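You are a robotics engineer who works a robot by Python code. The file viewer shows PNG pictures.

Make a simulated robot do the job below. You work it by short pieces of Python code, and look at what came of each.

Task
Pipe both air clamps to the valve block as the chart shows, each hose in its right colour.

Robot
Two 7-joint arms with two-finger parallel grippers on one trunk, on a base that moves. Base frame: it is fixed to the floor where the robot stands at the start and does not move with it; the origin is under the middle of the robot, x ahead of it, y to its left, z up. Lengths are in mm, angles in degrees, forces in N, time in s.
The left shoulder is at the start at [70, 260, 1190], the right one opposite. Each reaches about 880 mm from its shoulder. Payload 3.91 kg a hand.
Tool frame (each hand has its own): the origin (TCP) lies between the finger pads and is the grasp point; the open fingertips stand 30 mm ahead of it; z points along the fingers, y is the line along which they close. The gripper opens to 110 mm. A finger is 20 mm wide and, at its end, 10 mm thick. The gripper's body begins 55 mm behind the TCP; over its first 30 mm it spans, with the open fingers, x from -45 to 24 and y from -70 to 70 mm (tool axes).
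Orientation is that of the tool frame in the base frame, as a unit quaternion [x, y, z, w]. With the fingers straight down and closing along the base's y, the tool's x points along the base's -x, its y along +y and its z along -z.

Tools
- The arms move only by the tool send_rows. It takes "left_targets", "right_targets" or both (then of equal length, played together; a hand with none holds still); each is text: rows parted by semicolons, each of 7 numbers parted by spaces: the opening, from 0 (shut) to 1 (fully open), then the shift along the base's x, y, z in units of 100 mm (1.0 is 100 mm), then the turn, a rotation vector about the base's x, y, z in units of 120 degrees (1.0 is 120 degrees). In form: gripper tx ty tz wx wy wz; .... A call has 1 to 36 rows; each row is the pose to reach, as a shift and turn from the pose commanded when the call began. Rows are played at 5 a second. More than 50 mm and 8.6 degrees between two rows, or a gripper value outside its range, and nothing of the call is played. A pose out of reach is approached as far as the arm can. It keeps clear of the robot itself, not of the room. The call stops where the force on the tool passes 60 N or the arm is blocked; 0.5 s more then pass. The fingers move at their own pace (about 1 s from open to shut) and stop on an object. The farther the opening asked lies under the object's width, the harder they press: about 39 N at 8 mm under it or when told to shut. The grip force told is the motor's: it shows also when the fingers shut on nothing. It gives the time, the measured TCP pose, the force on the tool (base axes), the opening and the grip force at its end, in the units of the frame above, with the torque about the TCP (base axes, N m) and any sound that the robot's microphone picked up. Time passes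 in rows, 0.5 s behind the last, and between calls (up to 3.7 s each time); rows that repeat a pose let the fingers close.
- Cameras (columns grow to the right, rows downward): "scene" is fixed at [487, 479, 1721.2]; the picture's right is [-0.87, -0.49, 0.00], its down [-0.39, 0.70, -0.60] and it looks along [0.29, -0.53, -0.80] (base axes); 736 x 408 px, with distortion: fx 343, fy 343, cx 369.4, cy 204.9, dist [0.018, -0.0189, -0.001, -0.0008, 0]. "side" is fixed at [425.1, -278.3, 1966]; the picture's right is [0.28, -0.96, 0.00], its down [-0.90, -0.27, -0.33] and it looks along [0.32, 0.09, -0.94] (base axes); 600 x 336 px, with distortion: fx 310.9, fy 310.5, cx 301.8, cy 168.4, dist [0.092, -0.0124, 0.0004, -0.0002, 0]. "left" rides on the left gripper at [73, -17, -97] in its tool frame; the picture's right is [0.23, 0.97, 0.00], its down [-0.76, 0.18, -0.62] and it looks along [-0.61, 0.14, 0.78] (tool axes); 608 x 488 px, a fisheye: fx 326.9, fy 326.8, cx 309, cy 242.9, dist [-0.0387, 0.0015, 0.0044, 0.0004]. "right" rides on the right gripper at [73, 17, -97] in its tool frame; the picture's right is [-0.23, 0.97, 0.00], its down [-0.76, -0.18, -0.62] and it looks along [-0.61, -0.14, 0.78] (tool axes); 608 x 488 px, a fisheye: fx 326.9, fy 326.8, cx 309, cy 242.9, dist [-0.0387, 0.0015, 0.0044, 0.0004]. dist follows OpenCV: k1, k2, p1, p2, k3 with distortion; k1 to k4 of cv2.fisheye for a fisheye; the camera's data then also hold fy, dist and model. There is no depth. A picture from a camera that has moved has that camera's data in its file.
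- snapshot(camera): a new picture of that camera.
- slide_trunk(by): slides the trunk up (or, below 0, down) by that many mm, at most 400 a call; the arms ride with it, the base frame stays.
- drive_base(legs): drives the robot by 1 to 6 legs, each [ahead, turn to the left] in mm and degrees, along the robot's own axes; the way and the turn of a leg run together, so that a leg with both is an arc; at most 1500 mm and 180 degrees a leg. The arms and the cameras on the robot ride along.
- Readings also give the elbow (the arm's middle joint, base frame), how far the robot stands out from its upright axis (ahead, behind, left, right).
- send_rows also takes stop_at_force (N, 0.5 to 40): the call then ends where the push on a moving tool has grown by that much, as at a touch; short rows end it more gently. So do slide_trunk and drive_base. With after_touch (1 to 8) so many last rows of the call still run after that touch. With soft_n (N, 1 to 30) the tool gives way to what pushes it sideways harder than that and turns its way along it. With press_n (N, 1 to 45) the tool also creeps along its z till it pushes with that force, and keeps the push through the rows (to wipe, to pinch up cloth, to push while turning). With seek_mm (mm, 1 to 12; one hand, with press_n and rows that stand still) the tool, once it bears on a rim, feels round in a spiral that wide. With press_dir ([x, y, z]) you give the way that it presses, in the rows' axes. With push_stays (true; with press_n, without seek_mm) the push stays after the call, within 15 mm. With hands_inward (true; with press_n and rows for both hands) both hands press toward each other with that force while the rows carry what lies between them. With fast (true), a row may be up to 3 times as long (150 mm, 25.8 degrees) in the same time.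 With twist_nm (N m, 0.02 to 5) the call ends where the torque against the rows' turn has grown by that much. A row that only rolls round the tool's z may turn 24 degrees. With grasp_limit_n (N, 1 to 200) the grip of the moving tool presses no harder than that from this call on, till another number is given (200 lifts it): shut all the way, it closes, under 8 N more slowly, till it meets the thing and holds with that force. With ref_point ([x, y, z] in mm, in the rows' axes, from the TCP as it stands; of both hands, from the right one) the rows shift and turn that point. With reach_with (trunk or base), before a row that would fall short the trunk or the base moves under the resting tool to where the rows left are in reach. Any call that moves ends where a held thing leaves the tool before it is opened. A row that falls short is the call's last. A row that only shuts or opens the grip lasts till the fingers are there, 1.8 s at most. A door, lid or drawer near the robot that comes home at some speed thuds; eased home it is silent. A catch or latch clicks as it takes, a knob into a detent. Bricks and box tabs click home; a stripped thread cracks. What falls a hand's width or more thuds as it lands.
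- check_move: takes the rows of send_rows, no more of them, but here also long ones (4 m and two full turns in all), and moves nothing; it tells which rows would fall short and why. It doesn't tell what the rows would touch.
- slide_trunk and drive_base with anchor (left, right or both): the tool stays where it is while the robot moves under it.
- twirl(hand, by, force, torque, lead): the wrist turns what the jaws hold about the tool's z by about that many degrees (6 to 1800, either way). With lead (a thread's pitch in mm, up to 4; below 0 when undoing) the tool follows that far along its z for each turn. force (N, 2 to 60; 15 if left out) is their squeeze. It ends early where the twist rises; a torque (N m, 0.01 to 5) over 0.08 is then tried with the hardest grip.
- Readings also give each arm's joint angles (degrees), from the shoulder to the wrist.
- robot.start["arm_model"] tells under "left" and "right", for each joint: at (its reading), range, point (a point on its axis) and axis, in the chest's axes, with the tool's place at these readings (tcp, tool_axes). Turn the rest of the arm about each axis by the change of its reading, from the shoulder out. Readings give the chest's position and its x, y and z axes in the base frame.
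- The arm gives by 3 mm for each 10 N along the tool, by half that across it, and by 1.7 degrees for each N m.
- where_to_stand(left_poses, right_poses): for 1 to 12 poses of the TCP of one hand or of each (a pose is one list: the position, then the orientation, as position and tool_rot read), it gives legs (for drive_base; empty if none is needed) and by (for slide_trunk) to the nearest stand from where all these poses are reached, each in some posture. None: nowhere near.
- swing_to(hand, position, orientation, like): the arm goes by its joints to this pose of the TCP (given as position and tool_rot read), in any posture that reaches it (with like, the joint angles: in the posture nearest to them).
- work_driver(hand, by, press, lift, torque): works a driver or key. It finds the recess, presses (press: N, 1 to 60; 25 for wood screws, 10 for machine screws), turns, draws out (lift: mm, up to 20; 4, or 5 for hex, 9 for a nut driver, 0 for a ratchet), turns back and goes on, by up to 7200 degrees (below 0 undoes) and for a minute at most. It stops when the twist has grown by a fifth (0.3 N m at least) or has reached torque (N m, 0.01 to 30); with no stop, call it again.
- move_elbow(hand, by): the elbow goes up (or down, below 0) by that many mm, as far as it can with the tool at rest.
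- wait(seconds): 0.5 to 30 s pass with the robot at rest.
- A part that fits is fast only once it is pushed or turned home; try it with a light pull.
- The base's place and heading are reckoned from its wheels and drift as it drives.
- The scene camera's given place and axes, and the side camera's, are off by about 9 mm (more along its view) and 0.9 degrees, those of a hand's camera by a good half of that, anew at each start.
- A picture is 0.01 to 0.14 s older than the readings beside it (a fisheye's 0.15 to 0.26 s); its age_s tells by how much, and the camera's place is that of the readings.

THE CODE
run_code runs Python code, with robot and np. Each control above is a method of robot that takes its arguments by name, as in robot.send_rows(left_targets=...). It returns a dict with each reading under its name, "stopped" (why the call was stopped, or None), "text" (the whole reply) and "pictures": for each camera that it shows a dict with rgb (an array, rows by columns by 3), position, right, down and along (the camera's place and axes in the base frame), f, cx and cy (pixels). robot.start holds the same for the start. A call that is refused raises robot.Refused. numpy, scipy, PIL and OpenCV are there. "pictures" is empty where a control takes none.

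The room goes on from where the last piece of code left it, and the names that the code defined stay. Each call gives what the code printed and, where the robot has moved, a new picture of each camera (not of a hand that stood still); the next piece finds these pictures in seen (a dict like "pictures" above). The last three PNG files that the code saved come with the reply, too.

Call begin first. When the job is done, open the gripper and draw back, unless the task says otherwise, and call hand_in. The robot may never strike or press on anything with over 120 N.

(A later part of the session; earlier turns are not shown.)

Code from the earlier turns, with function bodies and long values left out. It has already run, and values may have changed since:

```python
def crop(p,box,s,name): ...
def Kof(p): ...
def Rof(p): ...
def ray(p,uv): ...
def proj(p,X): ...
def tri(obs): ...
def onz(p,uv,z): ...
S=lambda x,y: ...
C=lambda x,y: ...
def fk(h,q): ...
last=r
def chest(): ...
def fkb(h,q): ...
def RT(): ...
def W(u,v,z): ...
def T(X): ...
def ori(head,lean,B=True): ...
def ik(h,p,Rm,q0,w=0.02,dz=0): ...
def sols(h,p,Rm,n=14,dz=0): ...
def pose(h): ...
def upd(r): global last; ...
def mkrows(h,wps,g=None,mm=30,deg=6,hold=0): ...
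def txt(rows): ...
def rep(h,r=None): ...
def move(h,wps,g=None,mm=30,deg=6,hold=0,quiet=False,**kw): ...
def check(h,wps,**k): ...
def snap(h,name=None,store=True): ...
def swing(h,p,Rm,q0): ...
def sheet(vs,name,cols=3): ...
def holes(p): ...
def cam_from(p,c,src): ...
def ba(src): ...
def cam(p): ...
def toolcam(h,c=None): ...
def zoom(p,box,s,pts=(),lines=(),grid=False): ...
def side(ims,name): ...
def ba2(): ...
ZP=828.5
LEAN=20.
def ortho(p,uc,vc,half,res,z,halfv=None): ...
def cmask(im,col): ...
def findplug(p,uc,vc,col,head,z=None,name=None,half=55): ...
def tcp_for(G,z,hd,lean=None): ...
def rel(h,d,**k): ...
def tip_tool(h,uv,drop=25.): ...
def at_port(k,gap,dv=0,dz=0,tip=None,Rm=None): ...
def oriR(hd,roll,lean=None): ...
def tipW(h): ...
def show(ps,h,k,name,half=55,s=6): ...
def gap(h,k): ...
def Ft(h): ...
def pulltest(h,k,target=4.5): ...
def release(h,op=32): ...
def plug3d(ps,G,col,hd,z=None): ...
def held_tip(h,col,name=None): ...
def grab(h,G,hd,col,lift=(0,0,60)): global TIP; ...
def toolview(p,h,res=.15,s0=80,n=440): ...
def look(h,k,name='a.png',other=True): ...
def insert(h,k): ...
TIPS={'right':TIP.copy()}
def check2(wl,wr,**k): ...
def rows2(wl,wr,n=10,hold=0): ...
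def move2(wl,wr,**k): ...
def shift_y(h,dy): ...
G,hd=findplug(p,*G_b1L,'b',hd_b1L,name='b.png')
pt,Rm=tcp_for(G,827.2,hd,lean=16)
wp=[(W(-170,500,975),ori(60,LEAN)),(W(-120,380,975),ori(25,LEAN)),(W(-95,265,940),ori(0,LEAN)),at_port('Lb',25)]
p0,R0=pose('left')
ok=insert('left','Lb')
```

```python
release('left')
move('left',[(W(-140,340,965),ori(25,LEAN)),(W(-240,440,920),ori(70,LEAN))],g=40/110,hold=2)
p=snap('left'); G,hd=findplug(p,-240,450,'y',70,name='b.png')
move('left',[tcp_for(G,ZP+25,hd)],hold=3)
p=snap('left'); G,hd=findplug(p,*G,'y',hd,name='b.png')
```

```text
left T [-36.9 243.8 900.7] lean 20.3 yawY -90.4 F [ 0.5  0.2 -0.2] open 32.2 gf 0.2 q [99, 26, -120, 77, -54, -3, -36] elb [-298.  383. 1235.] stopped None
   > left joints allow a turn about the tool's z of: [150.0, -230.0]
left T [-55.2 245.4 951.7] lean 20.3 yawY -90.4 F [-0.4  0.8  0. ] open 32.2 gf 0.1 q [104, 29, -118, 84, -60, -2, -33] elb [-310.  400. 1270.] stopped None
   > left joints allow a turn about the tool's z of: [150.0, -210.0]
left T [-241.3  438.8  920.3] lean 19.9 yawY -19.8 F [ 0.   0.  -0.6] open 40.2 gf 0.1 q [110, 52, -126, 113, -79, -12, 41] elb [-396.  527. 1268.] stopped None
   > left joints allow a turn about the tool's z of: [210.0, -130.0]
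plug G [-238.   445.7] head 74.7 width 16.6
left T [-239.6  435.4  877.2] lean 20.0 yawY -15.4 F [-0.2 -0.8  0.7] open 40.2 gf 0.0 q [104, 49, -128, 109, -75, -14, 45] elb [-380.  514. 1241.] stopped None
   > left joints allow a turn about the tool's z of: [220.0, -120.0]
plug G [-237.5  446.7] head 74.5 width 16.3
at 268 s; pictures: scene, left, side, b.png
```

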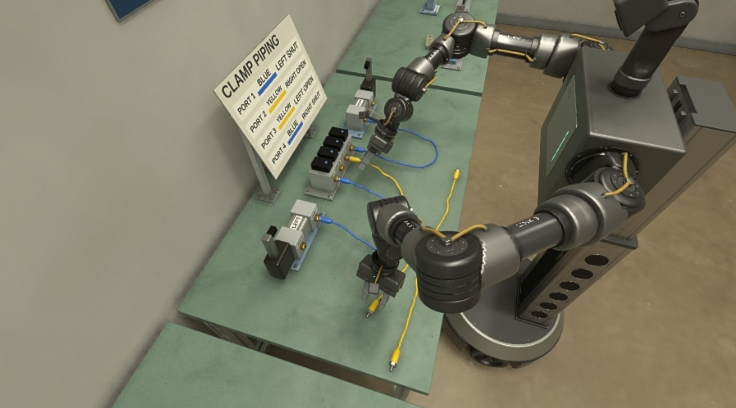

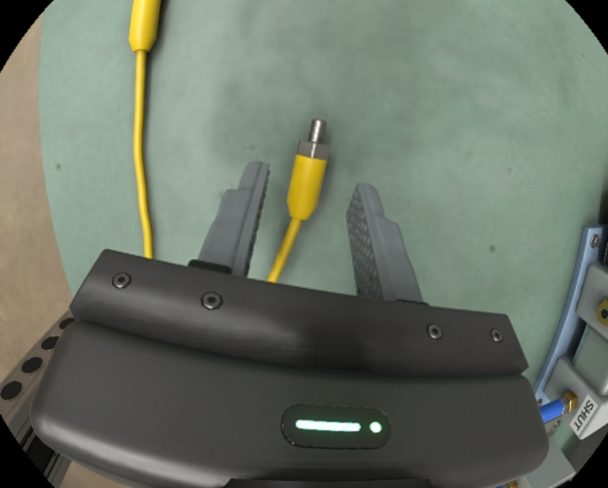

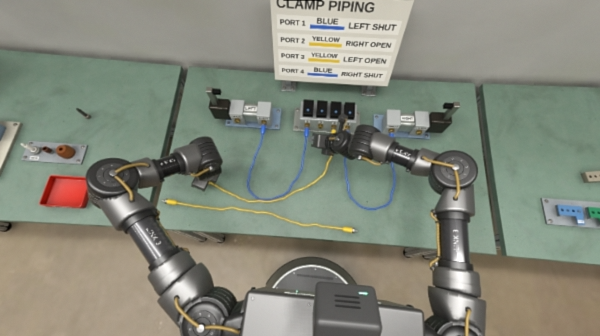

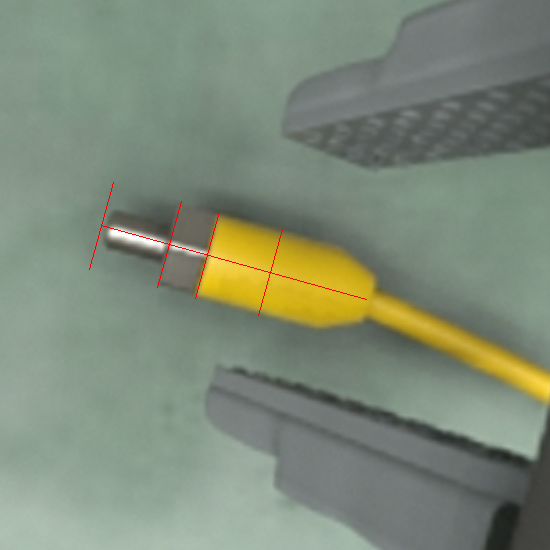

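```python
grab('left',G,hd,'y',(0,-5,50))
wp=[(W(-230,420,1000),ori(65,LEAN)),(W(-215,420,1090),ori(55,30))]
if 'every' in check('left',wp)['text']: move('left',wp,mm=15,deg=5,hold=2)
s=robot.snapshot(camera='side')['pictures']['side']; crop(s,(180,110,420,240),5,'a.png')
s=robot.snapshot(camera='scene')['pictures']['scene']; crop(s,(300,130,480,330),5,'b.png')
```

```text
left T [-239.9  439.7  852.2] lean 20.3 yawY -15.4 F [-0.7 -0.4  0.5] open 40.2 gf 0.1 q [100, 49, -128, 107, -72, -17, 44] elb [-379.  514. 1226.] stopped stopped in row 11 (left hand): the force on the tool changed by as much as was asked; the commanded pose now lies on the row's line, as far along as the tool got
   > left joints allow a turn about the tool's z of: [220.0, -130.0]
   > stopped in row 11 (left hand): the force on the tool changed by as much as was asked; the commanded pose now lies on the row's line, as far along as the tool got
left T [-241.   439.4  852.1] lean 20.3 yawY -15.4 F [ 0.3 -0.2 -0.4] open 15.0 gf 38.9 q [100, 49, -128, 107, -73, -17, 44] elb [-376.  513. 1227.] stopped None
   > left joints allow a turn about the tool's z of: [220.0, -130.0]
left T [-240.9  435.3  902.7] lean 20.3 yawY -15.4 F [-0.3  0.4 -0.2] open 15.0 gf 38.8 q [106, 50, -126, 111, -79, -13, 46] elb [-387.  517. 1256.] stopped None
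   > left joints allow a turn about the tool's z of: [220.0, -120.0]
front of body 20.7 TIP [31.1  0.  37.9]
every row is in reach
left T [-214.1  417.7 1091. ] lean 29.9 yawY -35.2 F [ 1.2 -0.6 -0.4] open 15.0 gf 38.8 q [138, 41, -138, 119, -80, -1, 32] elb [-429.  480. 1407.] stopped None
   > left joints allow a turn about the tool's z of: [200.0, -140.0]
at 279 s; pictures: scene, left, side, t.png, a.png, b.png
```

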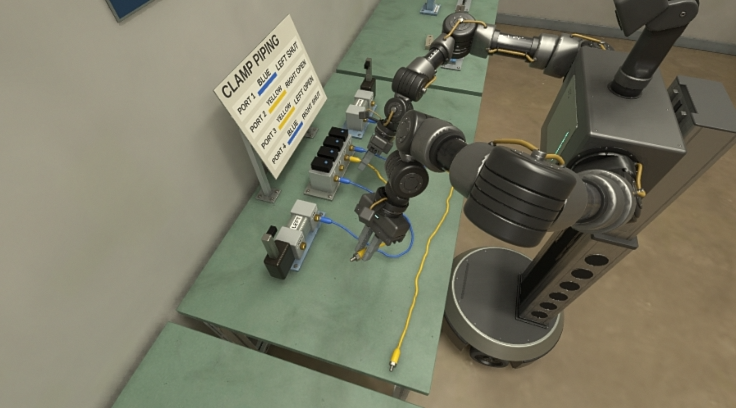

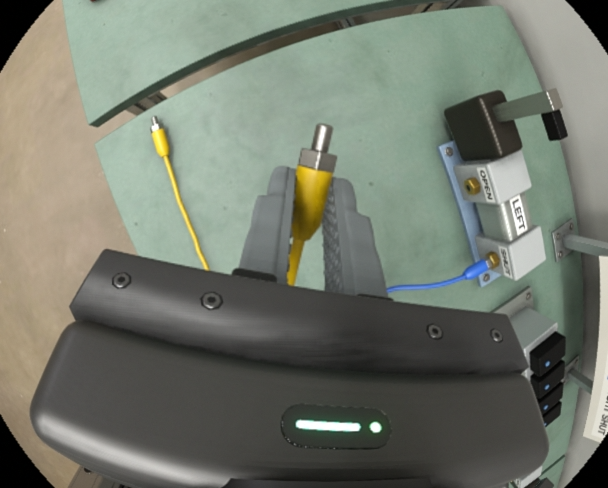

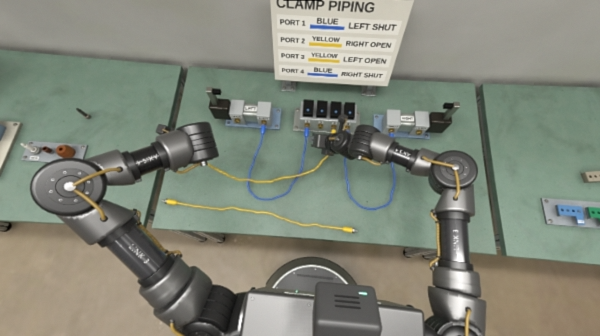

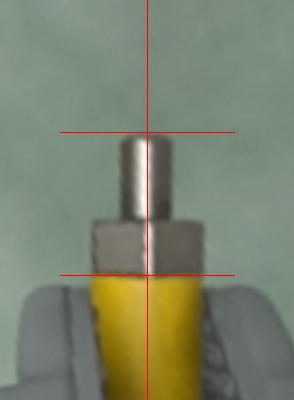

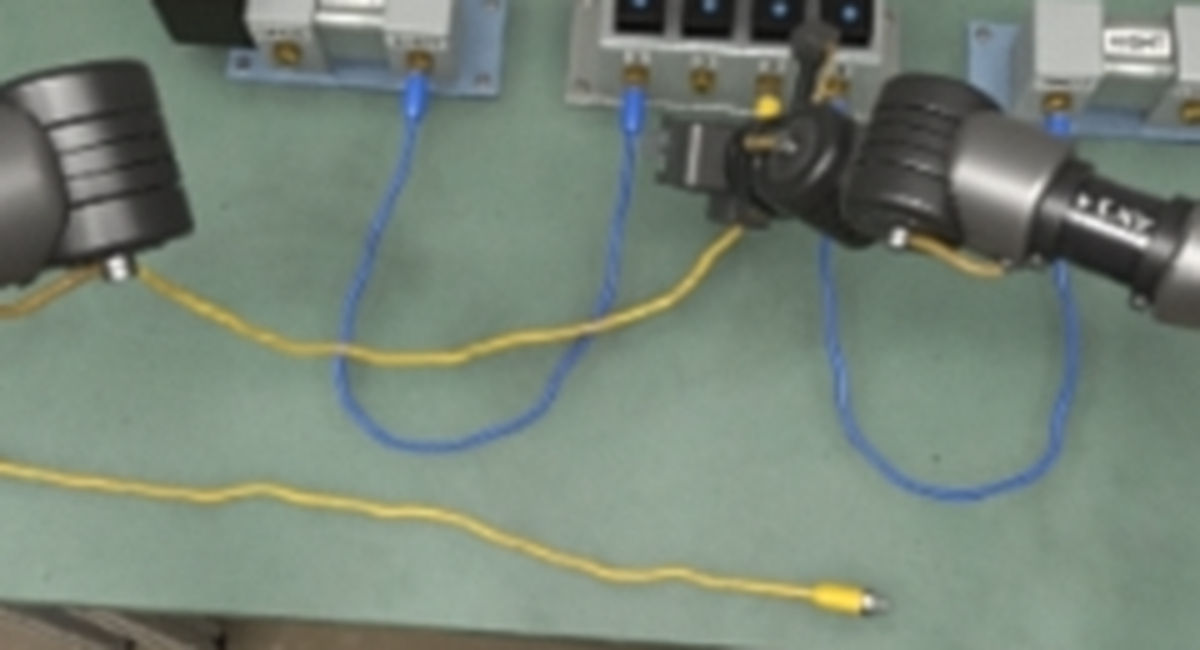

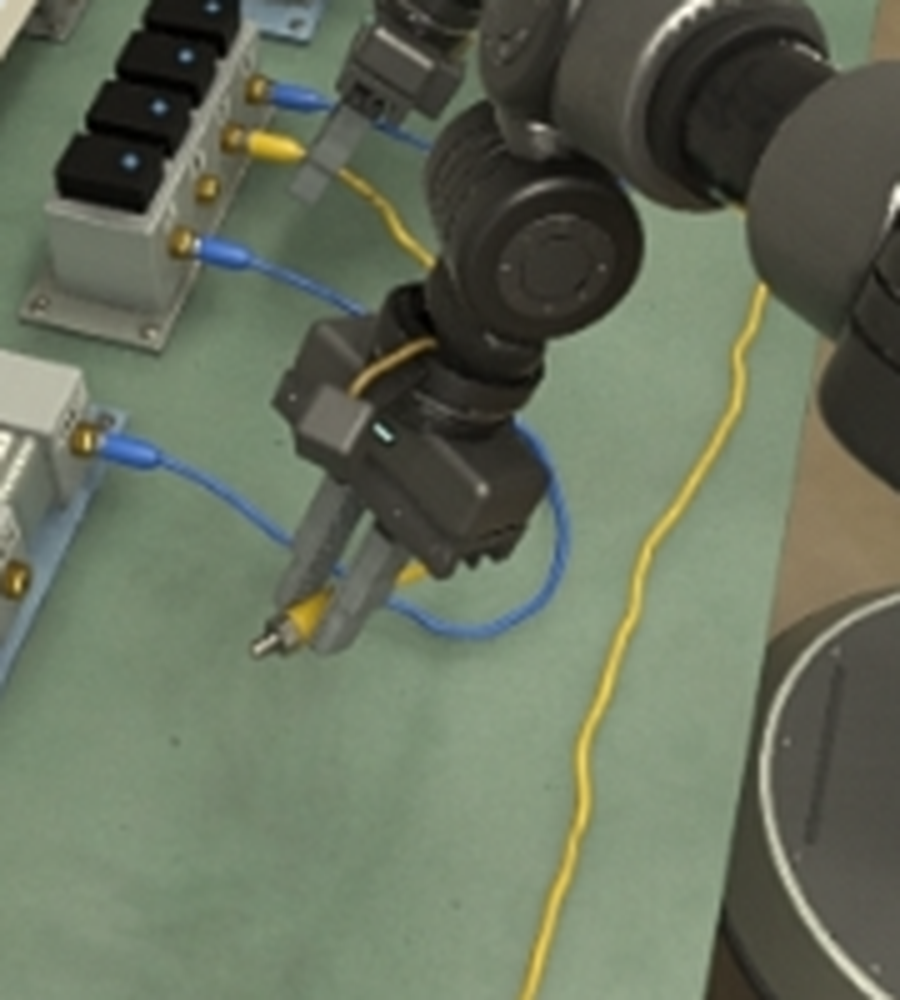

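```python
Rm=oriR(0,10)
wp=[(W(-135,365,1050),oriR(15,5,25)),(W(-100,345,960),Rm),at_port('La',25,Rm=Rm)]
if 'every' in check('left',wp+[at_port('La',-20,Rm=Rm)])['text']:
    move('left',wp,mm=15,deg=5,hold=1)
    wr=[(W(-90,100,945),oriR(10,35,30))]
    if 'every' in check('right',wr)['text']: move('right',wr,hold=1)
    TIP=held_tip('left','y')
    move('left',[at_port('La',6,Rm=Rm)],mm=5,hold=2)
    look('left','La')
```

```text
every row is in reach
left T [-73.8 347.1 897.8] lean 22.2 yawY -90.0 F [-1.   0.2 -0.5] open 15.0 gf 38.8 q [101, 35, -124, 85, -58, -10, -40] elb [-325.  441. 1243.] stopped None
   > left joints allow a turn about the tool's z of: [140.0, -220.0]
every row is in reach
right T [-92.   99.2 947.1] lean 44.8 yawY -80.1 F [-0.7 -0.5 -0.1] open 32.4 gf 0.1 q [89, 3, -102, 77, -35, -11, -22] elb [-286. -270. 1184.] stopped None
   > right joints allow a turn about the tool's z of: [260.0, -180.0]
front of body 20.7 TIP [31.1  0.  37.9]
left T [-53.6 342.9 898.5] lean 22.1 yawY -89.9 F [-0.5  1.   0.4] open 15.0 gf 39.0 q [100, 33, -124, 79, -58, -8, -43] elb [-318.  426. 1243.] stopped None
   > left joints allow a turn about the tool's z of: [140.0, -230.0]
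port centre in tool y -2.7 (width 19.6), face 5.8 ahead of tip
tip rel. port [-7.  -1.1 -0.5]
box [144, 94, 210, 160]
at 286 s; pictures: scene, right, left, side, a.png
```

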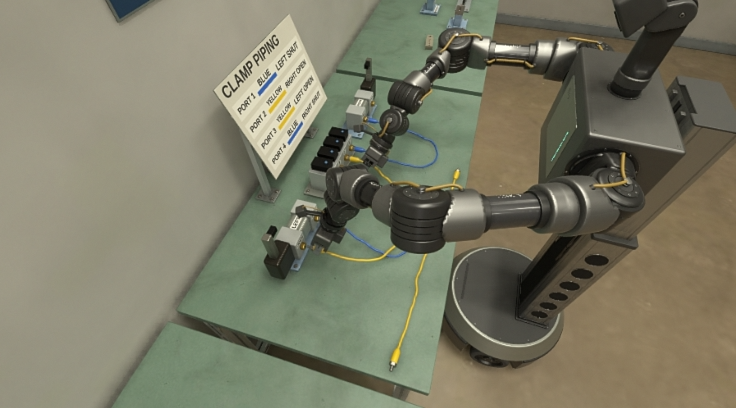

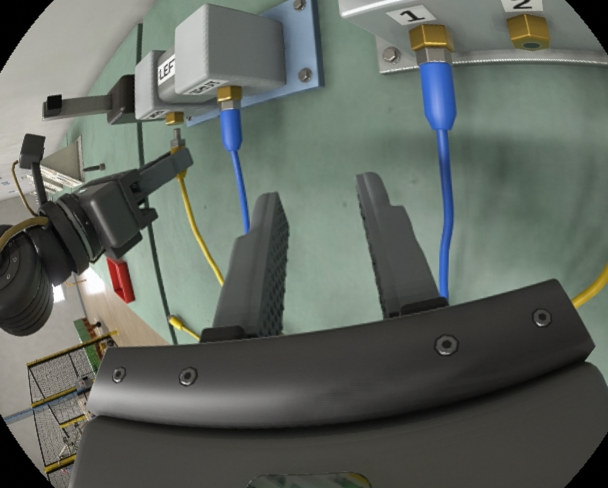

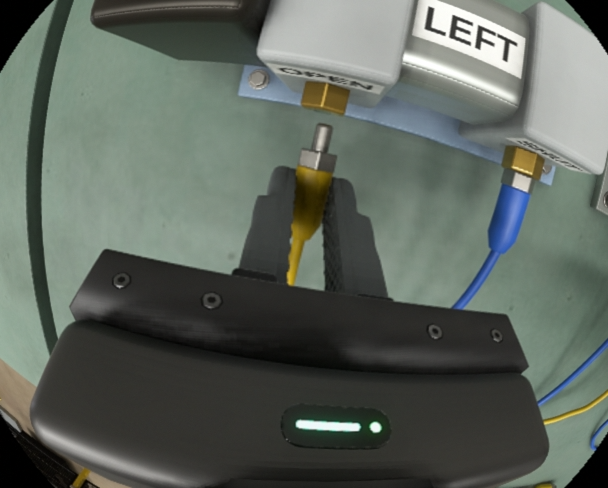

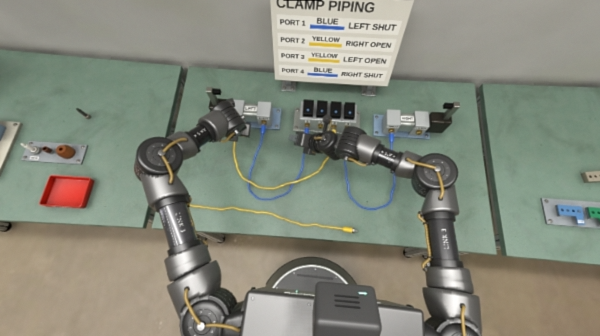

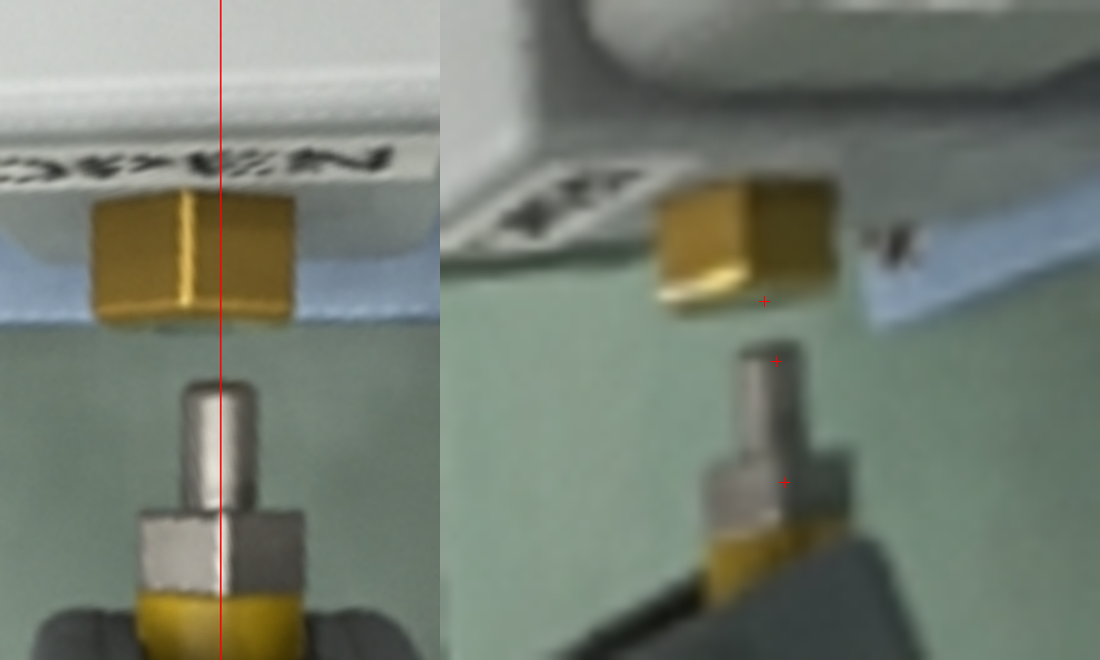

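```python
p0,R0=pose('left'); move('left',[(p0-2.5*R0[:,1]+RT()@np.array([0,0,.5]),None)],hold=2,quiet=True)
y=look('left','La','b.png')
if abs(y)>.7: shift_y('left',y*.8); y=look('left','La','b.png')
if abs(y)<1:
    ok=insert('left','La'); print(ok)
    look('left','La')
```

```text
port centre in tool y -0.3 (width 19.6), face 5.3 ahead of tip
tip rel. port [-5.7  1.6  0.8]
box [142, 93, 208, 159]
left T [-38.2 345.  898.7] lean 22.0 yawY -90.1 F [-1.1 -1.5 -3.1] open 15.0 gf 39.2 q [100, 31, -124, 75, -58, -5, -45] elb [-312.  418. 1238.] stopped stopped in row 17 (left hand): the force on the tool changed by as much as was asked; the commanded pose now lies on the row's line, as far along as the tool got
   > left joints allow a turn about the tool's z of: [130.0, -230.0]
   > stopped in row 17 (left hand): the force on the tool changed by as much as was asked; the commanded pose now lies on the row's line, as far along as the tool got
tip rel. port [ 8.3  0.9 -0.4]
left T [-34.2 344.7 899.8] lean 21.2 yawY -90.2 F [-20.3  -0.1  -2. ] open 15.0 gf 38.9 q [99, 30, -124, 71, -58, -3, -47] elb [-305.  405. 1236.] stopped None
   > left joints allow a turn about the tool's z of: [130.0, -240.0]
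   > heard: snap
tip rel. port [11.9  0.7  0. ]
[-10.6   0.7  -3.4] tip rel. port [11.9  0.7  0.1]
[ 1.5  2.7 -3.6] tip rel. port [13.  -0.4 -0.2]
[ 4.1  2.  -2.9] tip rel. port [12.9 -0.5 -0.1]
[ 5.4  2.1 -3.5] tip rel. port [13.  -0.6 -0.2]
True
port centre in tool y -0.3 (width 19.9), face -11.8 ahead of tip
tip rel. port [13.  -0.6 -0.2]
box [142, 85, 208, 151]
at 297 s; pictures: scene, left, side, b.png, a.png
```

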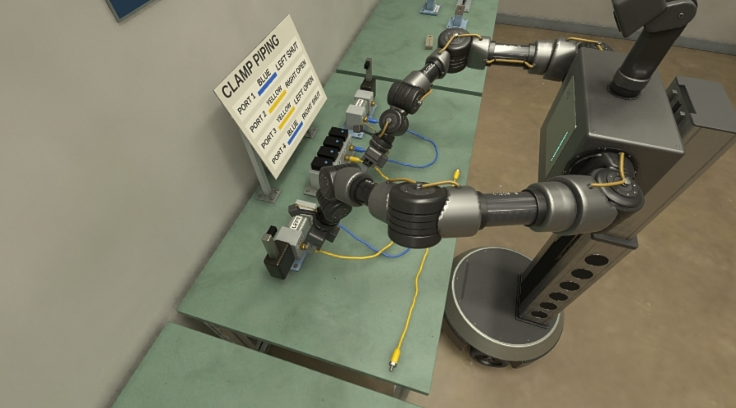

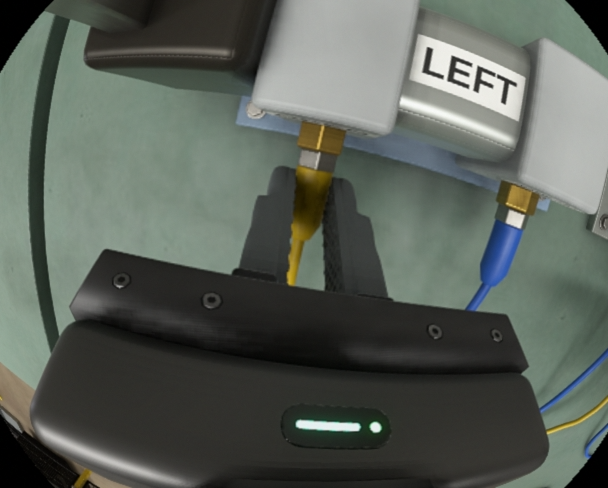

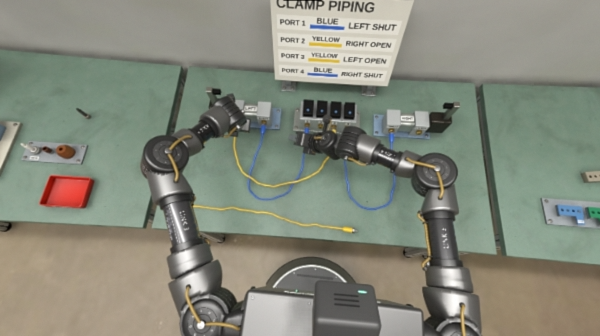

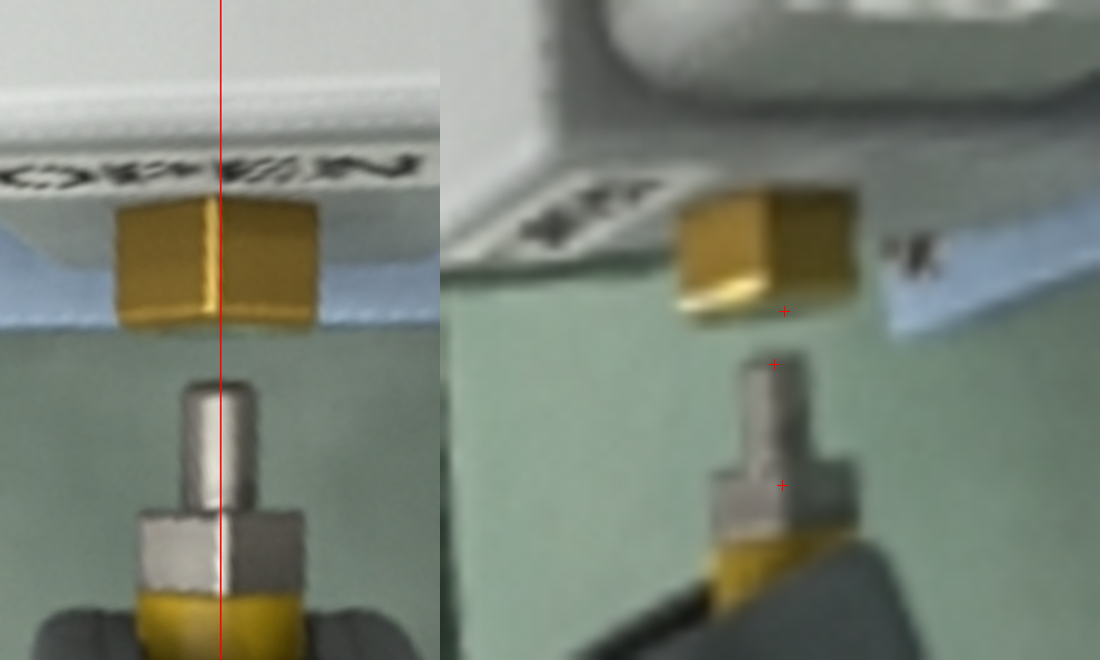

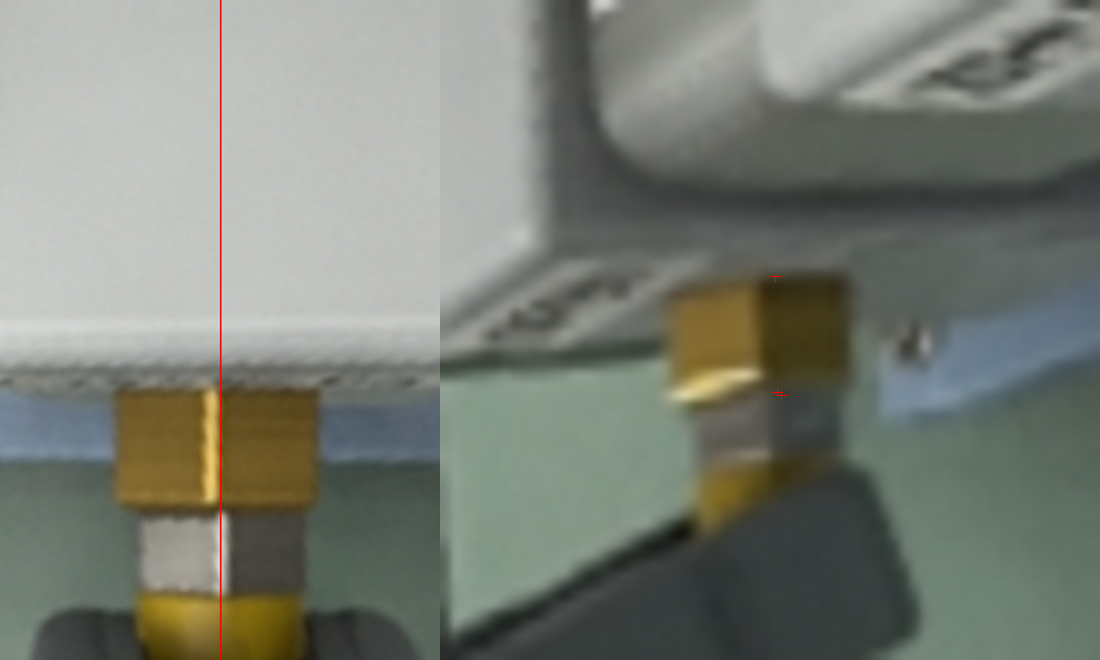

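```python
release('left')
move('left',[(W(-150,380,980),ori(20,LEAN)),(W(-335,535,925),ori(88,LEAN))],g=40/110,hold=2)
pl=snap('left')
wp=[(W(-140,-60,980),oriR(-10,10)),(W(-280,-110,960),ori(-60,LEAN)),(W(-380,-90,920),ori(-90,LEAN))]
if 'every' in check('right',wp+[(W(-385,-85,845),ori(-90,LEAN))])['text']: move('right',wp,g=38/110,hold=2)
pr=snap('right')
```

```text
left T [-35.2 345.1 898.5] lean 22.2 yawY -90.1 F [ 0.6 -0.6 -0.1] open 32.4 gf 0.1 q [100, 31, -124, 73, -57, -5, -46] elb [-309.  414. 1235.] stopped None
   > left joints allow a turn about the tool's z of: [130.0, -240.0]
left T [-53.9 336.8 950.7] lean 22.2 yawY -90.1 F [-0.3 -0.   0.4] open 32.4 gf 0.0 q [106, 33, -121, 82, -64, -5, -42] elb [-323.  428. 1274.] stopped None
   > left joints allow a turn about the tool's z of: [140.0, -220.0]
left T [-335.3  534.5  925.1] lean 20.3 yawY -1.9 F [0.6 0.6 0.3] open 40.4 gf 0.1 q [121, 69, -137, 120, -84, -13, 48] elb [-494.  593. 1261.] stopped None
   > left joints allow a turn about the tool's z of: [220.0, -120.0]
every row is in reach
right T [-380.9  -90.7  918.3] lean 20.4 yawY -179.8 F [-0.6  0.   0.4] open 38.5 gf 0.1 q [109, -10, -116, 121, -72, 13, 124] elb [-312. -182. 1300.] stopped None
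   > right joints allow a turn about the tool's z of: [40.0, -290.0]
at 309 s; pictures: scene, right, left, side
```

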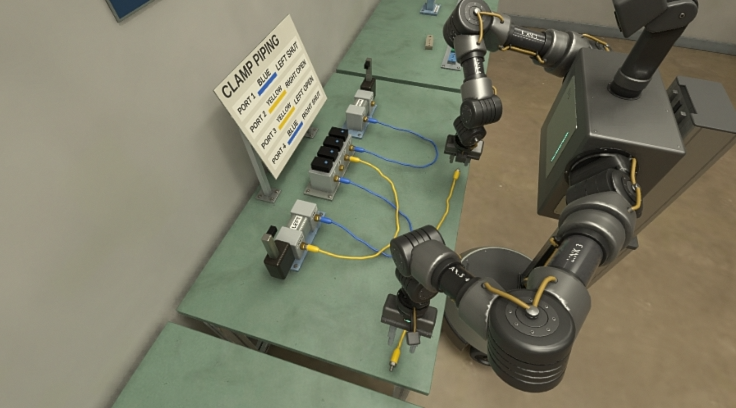

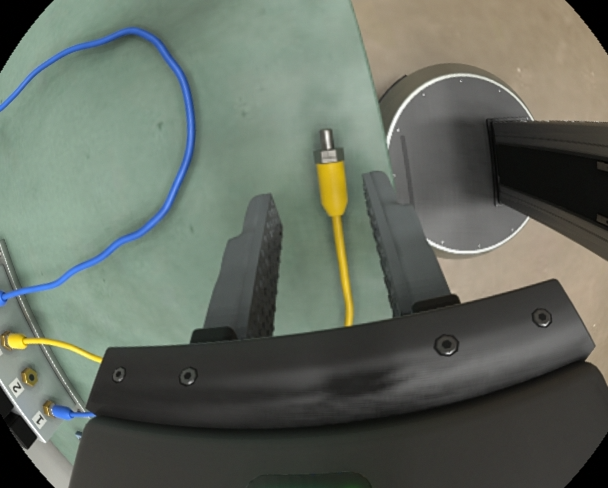

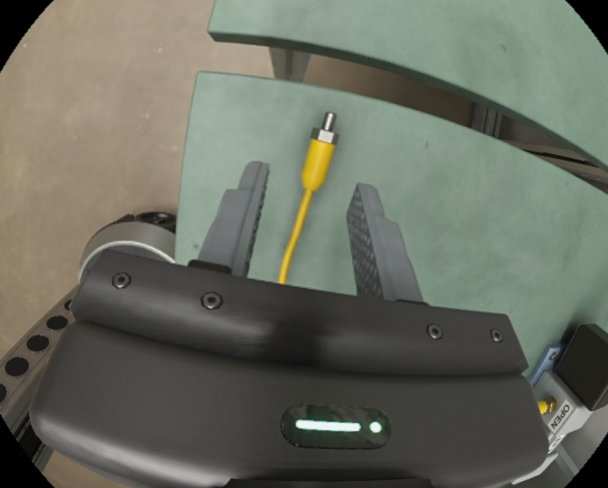

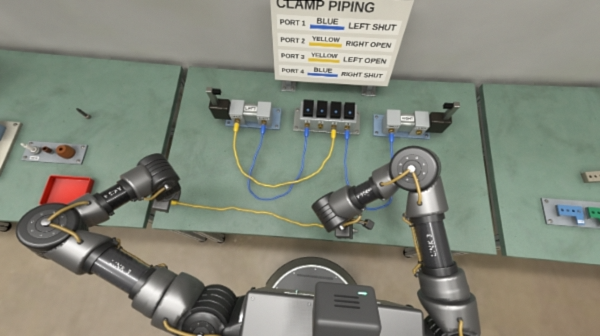

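```python
for h,p,uv,h0 in(('right',pr,(332,185),-90),('left',pl,(319,162),90)):
    G=T(onz(cam(p),uv,ZP))[:2]; G,hd=findplug(p,*G,'y',h0)
    wp=[tcp_for(G,ZP+25,hd)]
    assert 'every' in check(h,wp+[tcp_for(G,ZP-5,hd)])['text']
    move(h,wp,hold=3)
    p=snap(h); G,hd=findplug(p,*G,'y',hd,name=h+'.png')
    grab(h,G,hd,'y',(0,0,0)); TIPS[h]=TIP.copy()
```

```text
plug G [-384.9  -99.8] head -95.2 width 16.5
every row is in reach
right T [-383.8  -90.9  879.3] lean 19.8 yawY 174.7 F [ 0.1 -0.4  0.3] open 38.5 gf 0.1 q [103, -10, -120, 118, -72, 10, 127] elb [-300. -181. 1264.] stopped None
   > right joints allow a turn about the tool's z of: [40.0, -300.0]
plug G [-384.4  -99.6] head -94.8 width 16.7
right T [-384.3  -90.   852.4] lean 20.1 yawY 175.1 F [-0.  -0.5  0.2] open 38.5 gf 0.1 q [99, -12, -124, 115, -70, 6, 126] elb [-298. -171. 1242.] stopped stopped in row 11 (right hand): the force on the tool changed by as much as was asked; the commanded pose now lies on the row's line, as far along as the tool got
   > right joints allow a turn about the tool's z of: [40.0, -290.0]
   > stopped in row 11 (right hand): the force on the tool changed by as much as was asked; the commanded pose now lies on the row's line, as far along as the tool got
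right T [-382.7  -90.2  852.7] lean 20.1 yawY 175.2 F [-0.5 -0.2  1.1] open 15.4 gf 38.8 q [99, -12, -123, 115, -70, 6, 126] elb [-302. -172. 1243.] stopped None
   > right joints allow a turn about the tool's z of: [40.0, -290.0]
right T [-382.7  -90.2  852.7] lean 20.1 yawY 175.2 F [ 0.3 -0.3  0.5] open 15.4 gf 38.8 q [99, -12, -123, 115, -70, 6, 126] elb [-302. -172. 1243.] stopped None
   > right joints allow a turn about the tool's z of: [40.0, -290.0]
front of body 22.2 TIP [32.5  0.  38.4]
plug G [-326.8  555.7] head 84.4 width 16.4
every row is in reach
left T [-327.2  547.1  878.2] lean 20.0 yawY -5.4 F [-0.2 -0.3  0.3] open 40.4 gf 0.0 q [112, 69, -138, 114, -75, -19, 39] elb [-487.  591. 1240.] stopped None
   > left joints allow a turn about the tool's z of: [210.0, -130.0]
plug G [-327.2  554.5] head 84.5 width 16.1
left T [-328.8  546.4  850.7] lean 20.0 yawY -5.4 F [-0.9  0.2  0.9] open 40.4 gf 0.1 q [106, 69, -134, 112, -73, -21, 38] elb [-484.  593. 1221.] stopped stopped in row 10 (left hand): the force on the tool changed by as much as was asked; the commanded pose now lies on the row's line, as far along as the tool got
   > left joints allow a turn about the tool's z of: [210.0, -130.0]
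   > stopped in row 10 (left hand): the force on the tool changed by as much as was asked; the commanded pose now lies on the row's line, as far along as the tool got
left T [-328.8  544.6  853.1] lean 20.0 yawY -5.4 F [-0.6  0.3  0.7] open 15.3 gf 38.8 q [106, 69, -134, 112, -74, -21, 39] elb [-489.  595. 1222.] stopped None
   > left joints allow a turn about the tool's z of: [210.0, -130.0]
left T [-328.8  544.6  853.1] lean 20.0 yawY -5.4 F [0.5 0.6 0.3] open 15.3 gf 39.2 q [106, 69, -134, 112, -74, -21, 39] elb [-489.  595. 1222.] stopped None
   > left joints allow a turn about the tool's z of: [210.0, -130.0]
front of body 22.0 TIP [32.3  0.  38.4]
at 325 s; pictures: scene, right, left, side, right.png, left.png, t.png
```

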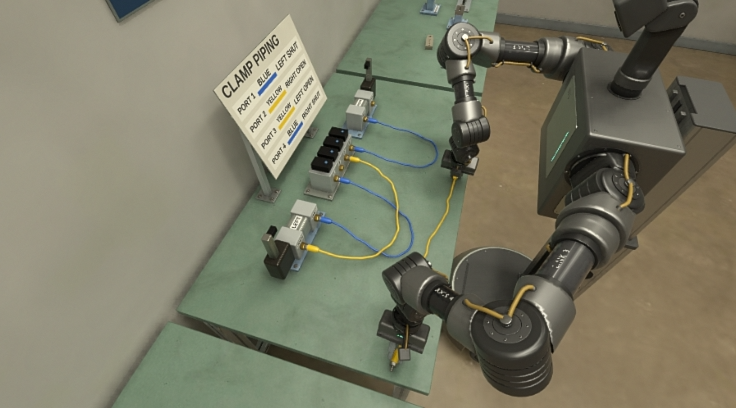

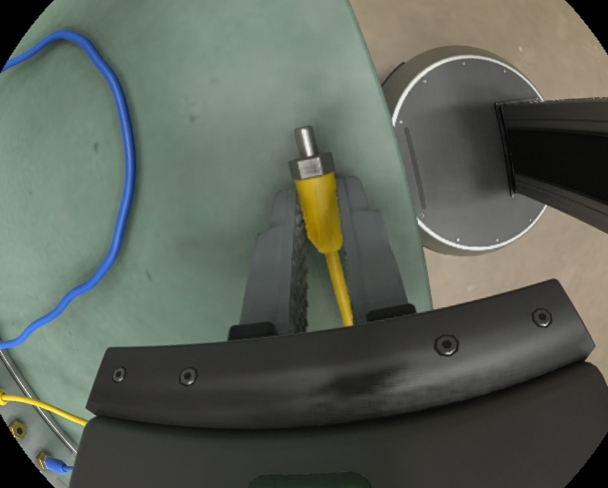

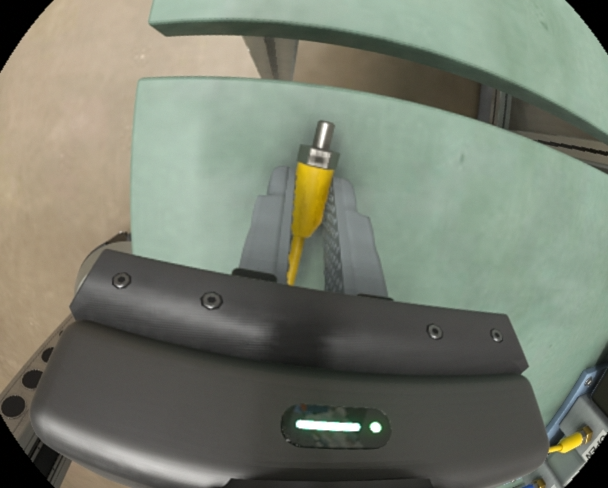

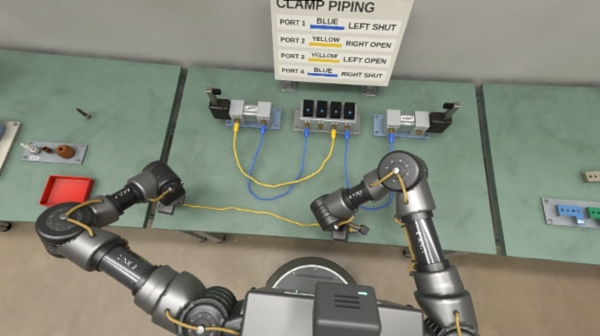

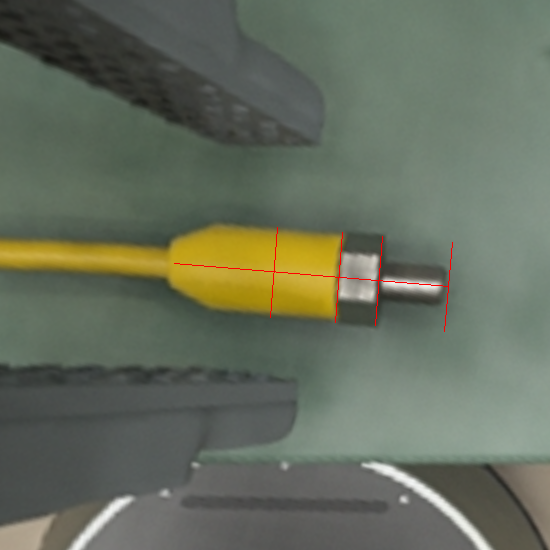

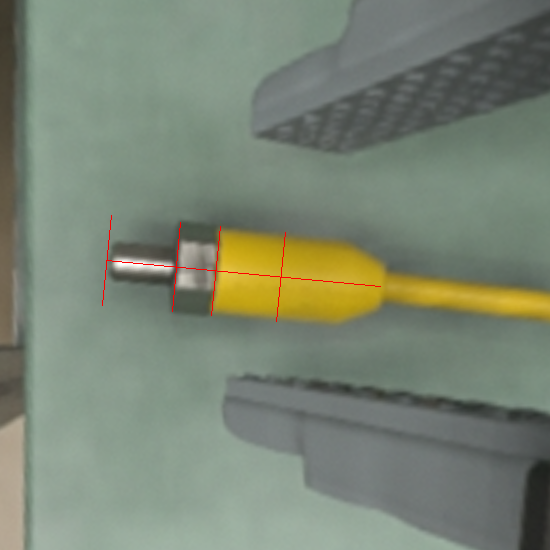

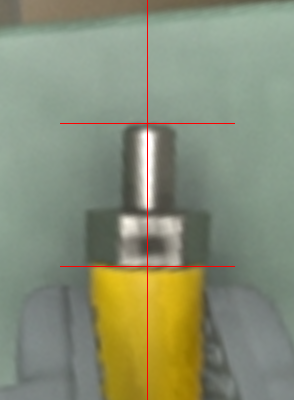

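```python
RmL=oriR(0,-10)
wl1=[(W(-312,525,930),ori(84,LEAN)),(W(-260,370,1010),oriR(70,-8)),(W(-185,160,1020),oriR(40,-10))]
wr1=[(W(-365,-92,930),ori(-92,LEAN)),(W(-285,-215,1010),oriR(-75,8)),(W(-185,-330,1020),oriR(-40,10))]
wl2=[(W(-105,35,985),oriR(5,-10)),at_port('p2',25,dz=25,Rm=RmL,tip=TIPS['left']),at_port('p2',22,Rm=RmL,tip=TIPS['left'])]
wr2=[(W(-110,-335,990),oriR(-5,15)),(W(-95,-300,945),oriR(0,25)),(W(-90,-280,935),oriR(0,25))]
c=check2(wl1+wl2+[at_port('p2',-20,Rm=RmL,tip=TIPS['left'])],wr1+wr2+wr2[-1:],n=5)
if 'every' in c['text']: move2(wl1,wr1,n=11,hold=2)
```

```text
every row is in reach
left T [-184.9  161.1 1020.5] lean 22.0 yawY -49.8 F [-0.4 -0.1  0.2] open 15.3 gf 38.8 q [120, 19, -120, 116, -68, -3, 46] elb [-321.  341. 1368.] stopped None
right T [-185.5 -330.4 1019.8] lean 22.4 yawY -130.4 F [ 0.7  0.4 -0.5] open 15.4 gf 39.1 q [122, 39, -124, 116, -66, -6, 24] elb [-395. -493. 1345.] stopped None
   > left joints allow a turn about the tool's z of: [220.0, -120.0]
   > right joints allow a turn about the tool's z of: [150.0, -200.0]
at 332 s; pictures: scene, right, left, side
```

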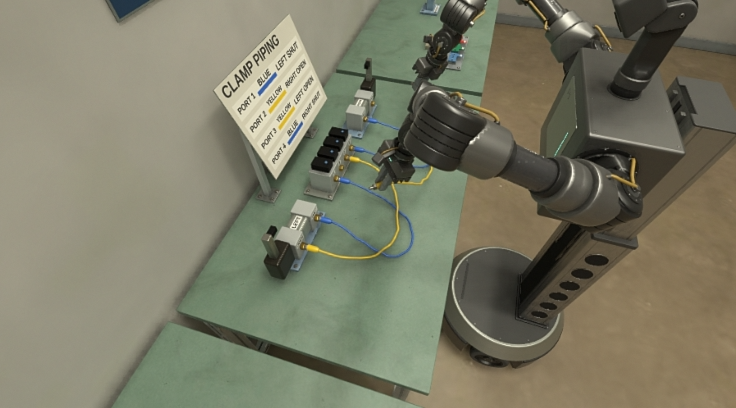

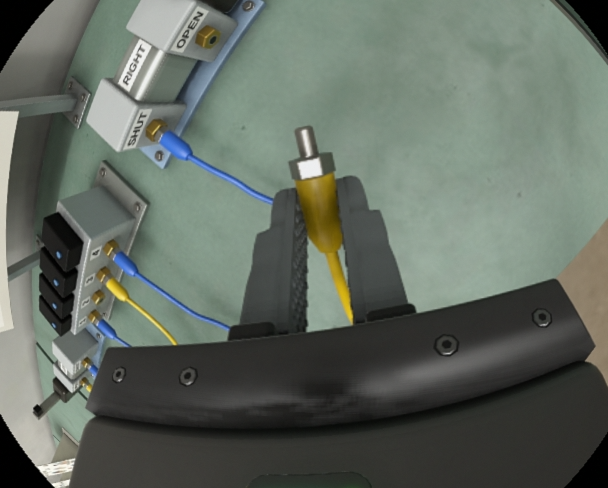

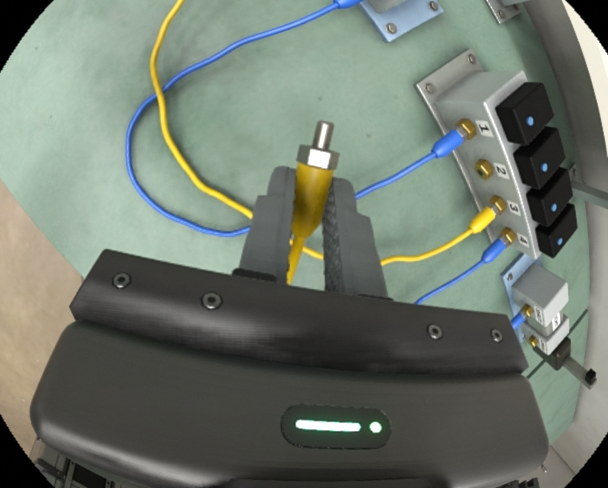

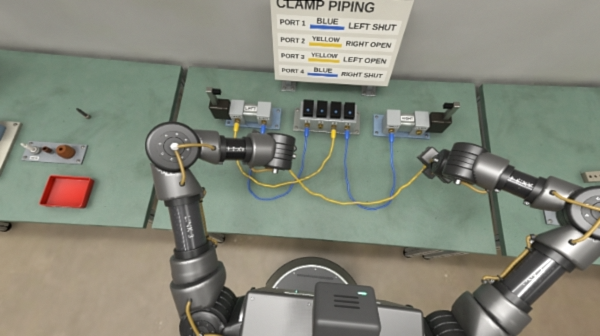

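```python
move2(wl2,wr2,n=10,hold=2)
TIP=held_tip('left','y'); TIPS['left']=TIP.copy()
move('left',[at_port('p2',6,Rm=RmL)],mm=5,hold=2)
y=look('left','p2')
```

```text
left T [-70.8  26.9 898.1] lean 22.3 yawY -90.5 F [ 0.6 -0.3 -0.4] open 15.3 gf 39.0 q [100, 5, -125, 77, -44, 0, -11] elb [-275.  247. 1252.] stopped None
right T [ -89.7 -281.3  935.6] lean 31.7 yawY -89.7 F [-0.1 -0.3 -0.7] open 15.4 gf 39.3 q [102, 41, -121, 89, -35, 9, -34] elb [-370. -503. 1250.] stopped None
   > left joints allow a turn about the tool's z of: [170.0, -210.0]
   > right joints allow a turn about the tool's z of: [220.0, -150.0]
front of body 21.7 TIP [32.1  0.  38.3]
left T [-54.4  27.7 895.8] lean 22.3 yawY -90.1 F [-0.3  0.1 -0.4] open 15.3 gf 38.7 q [100, 4, -125, 72, -44, 2, -13] elb [-275.  241. 1245.] stopped None
   > left joints allow a turn about the tool's z of: [170.0, -220.0]
port centre in tool y 2.0 (width 21.3), face 5.2 ahead of tip
tip rel. port [-6.2 -0.1 -2.1]
box [66, 129, 132, 195]
at 340 s; pictures: scene, right, left, side, a.png
```

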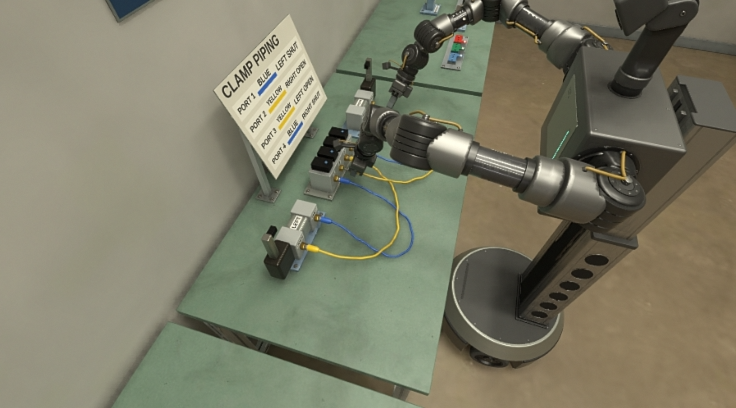

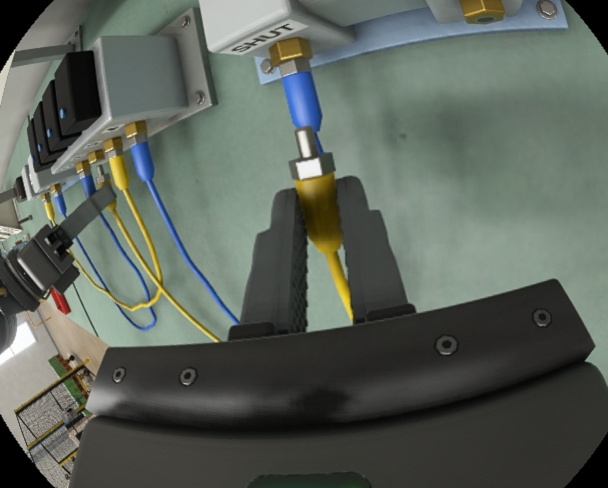

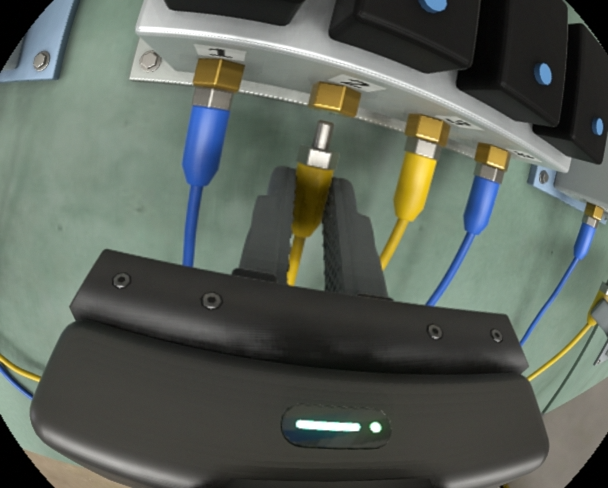

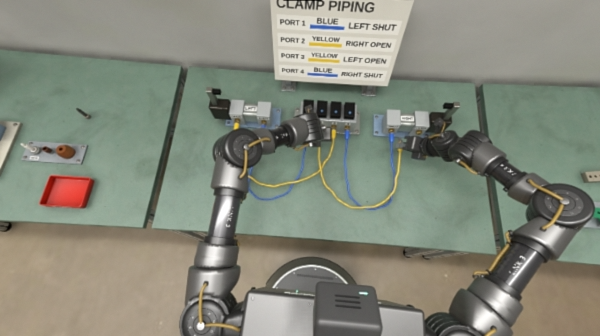

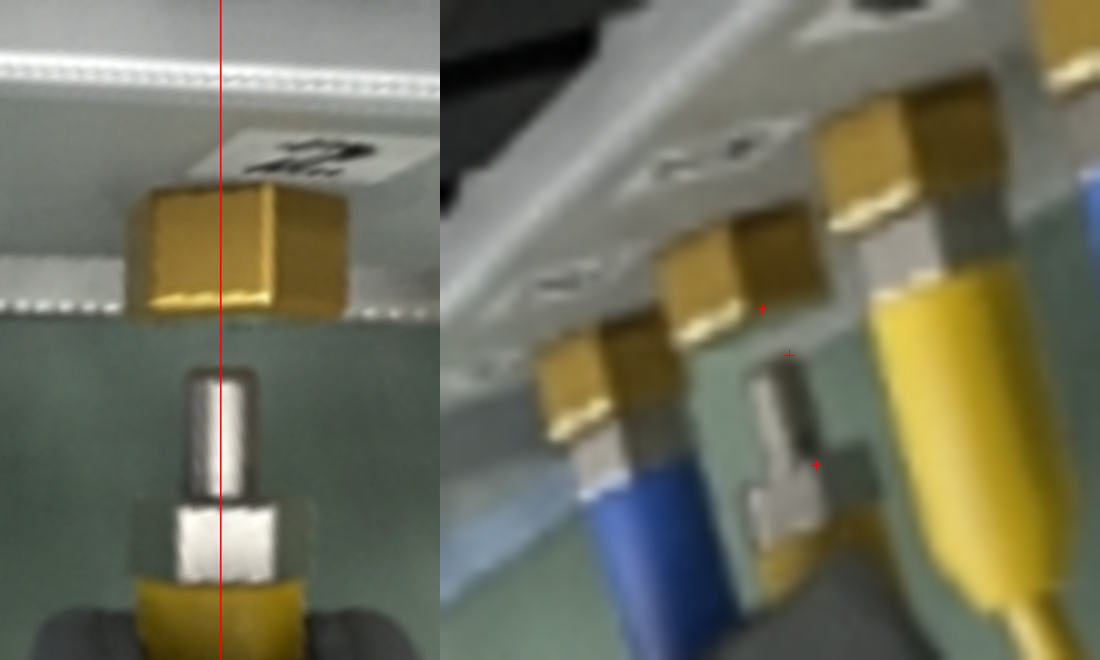

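```python
p0,R0=pose('left'); move('left',[(p0+1.7*R0[:,1]+RT()@np.array([0,0,1.3]),None)],hold=2,quiet=True)
y=look('left','p2','b.png')
if abs(y)>.8: shift_y('left',y*.8); y=look('left','p2','b.png')
if abs(y)<1:
    ok=insert('left','p2'); print(ok)
    look('left','p2')
```

```text
port centre in tool y 0.2 (width 21.0), face 5.6 ahead of tip
tip rel. port [-5.3 -2.1  0.3]
box [65, 128, 131, 194]
left T [-41.9  26.9 897.9] lean 21.8 yawY -89.5 F [-2.1  2.7  0.6] open 15.3 gf 39.0 q [99, 2, -126, 68, -44, 5, -14] elb [-272.  234. 1240.] stopped stopped in row 17 (left hand): the force on the tool changed by as much as was asked; the commanded pose now lies on the row's line, as far along as the tool got
   > left joints allow a turn about the tool's z of: [170.0, -360.0]
   > stopped in row 17 (left hand): the force on the tool changed by as much as was asked; the commanded pose now lies on the row's line, as far along as the tool got
tip rel. port [ 6.2 -0.4 -0.3]
left T [-34.8  27.4 898.1] lean 21.2 yawY -89.9 F [-20.9   5.6   0.5] open 15.3 gf 39.0 q [98, 1, -126, 64, -44, 8, -17] elb [-274.  225. 1237.] stopped None
   > left joints allow a turn about the tool's z of: [170.0, -360.0]
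   > heard: snap
tip rel. port [13.  -0.3 -0.6]
[-12.3   4.1   1.3] tip rel. port [13.  -0.4 -0.5]
[-1.2  3.1  0.8] tip rel. port [13.1  0.7 -0.6]
[1.9 1.8 0.9] tip rel. port [13.   0.7 -0.6]
[ 5.4  0.7 -0.4] tip rel. port [13.   0.7 -0.6]
True
port centre in tool y 0.7 (width 21.3), face -11.8 ahead of tip
tip rel. port [13.   0.7 -0.6]
box [63, 122, 129, 188]
at 351 s; pictures: scene, left, side, b.png, a.png
```

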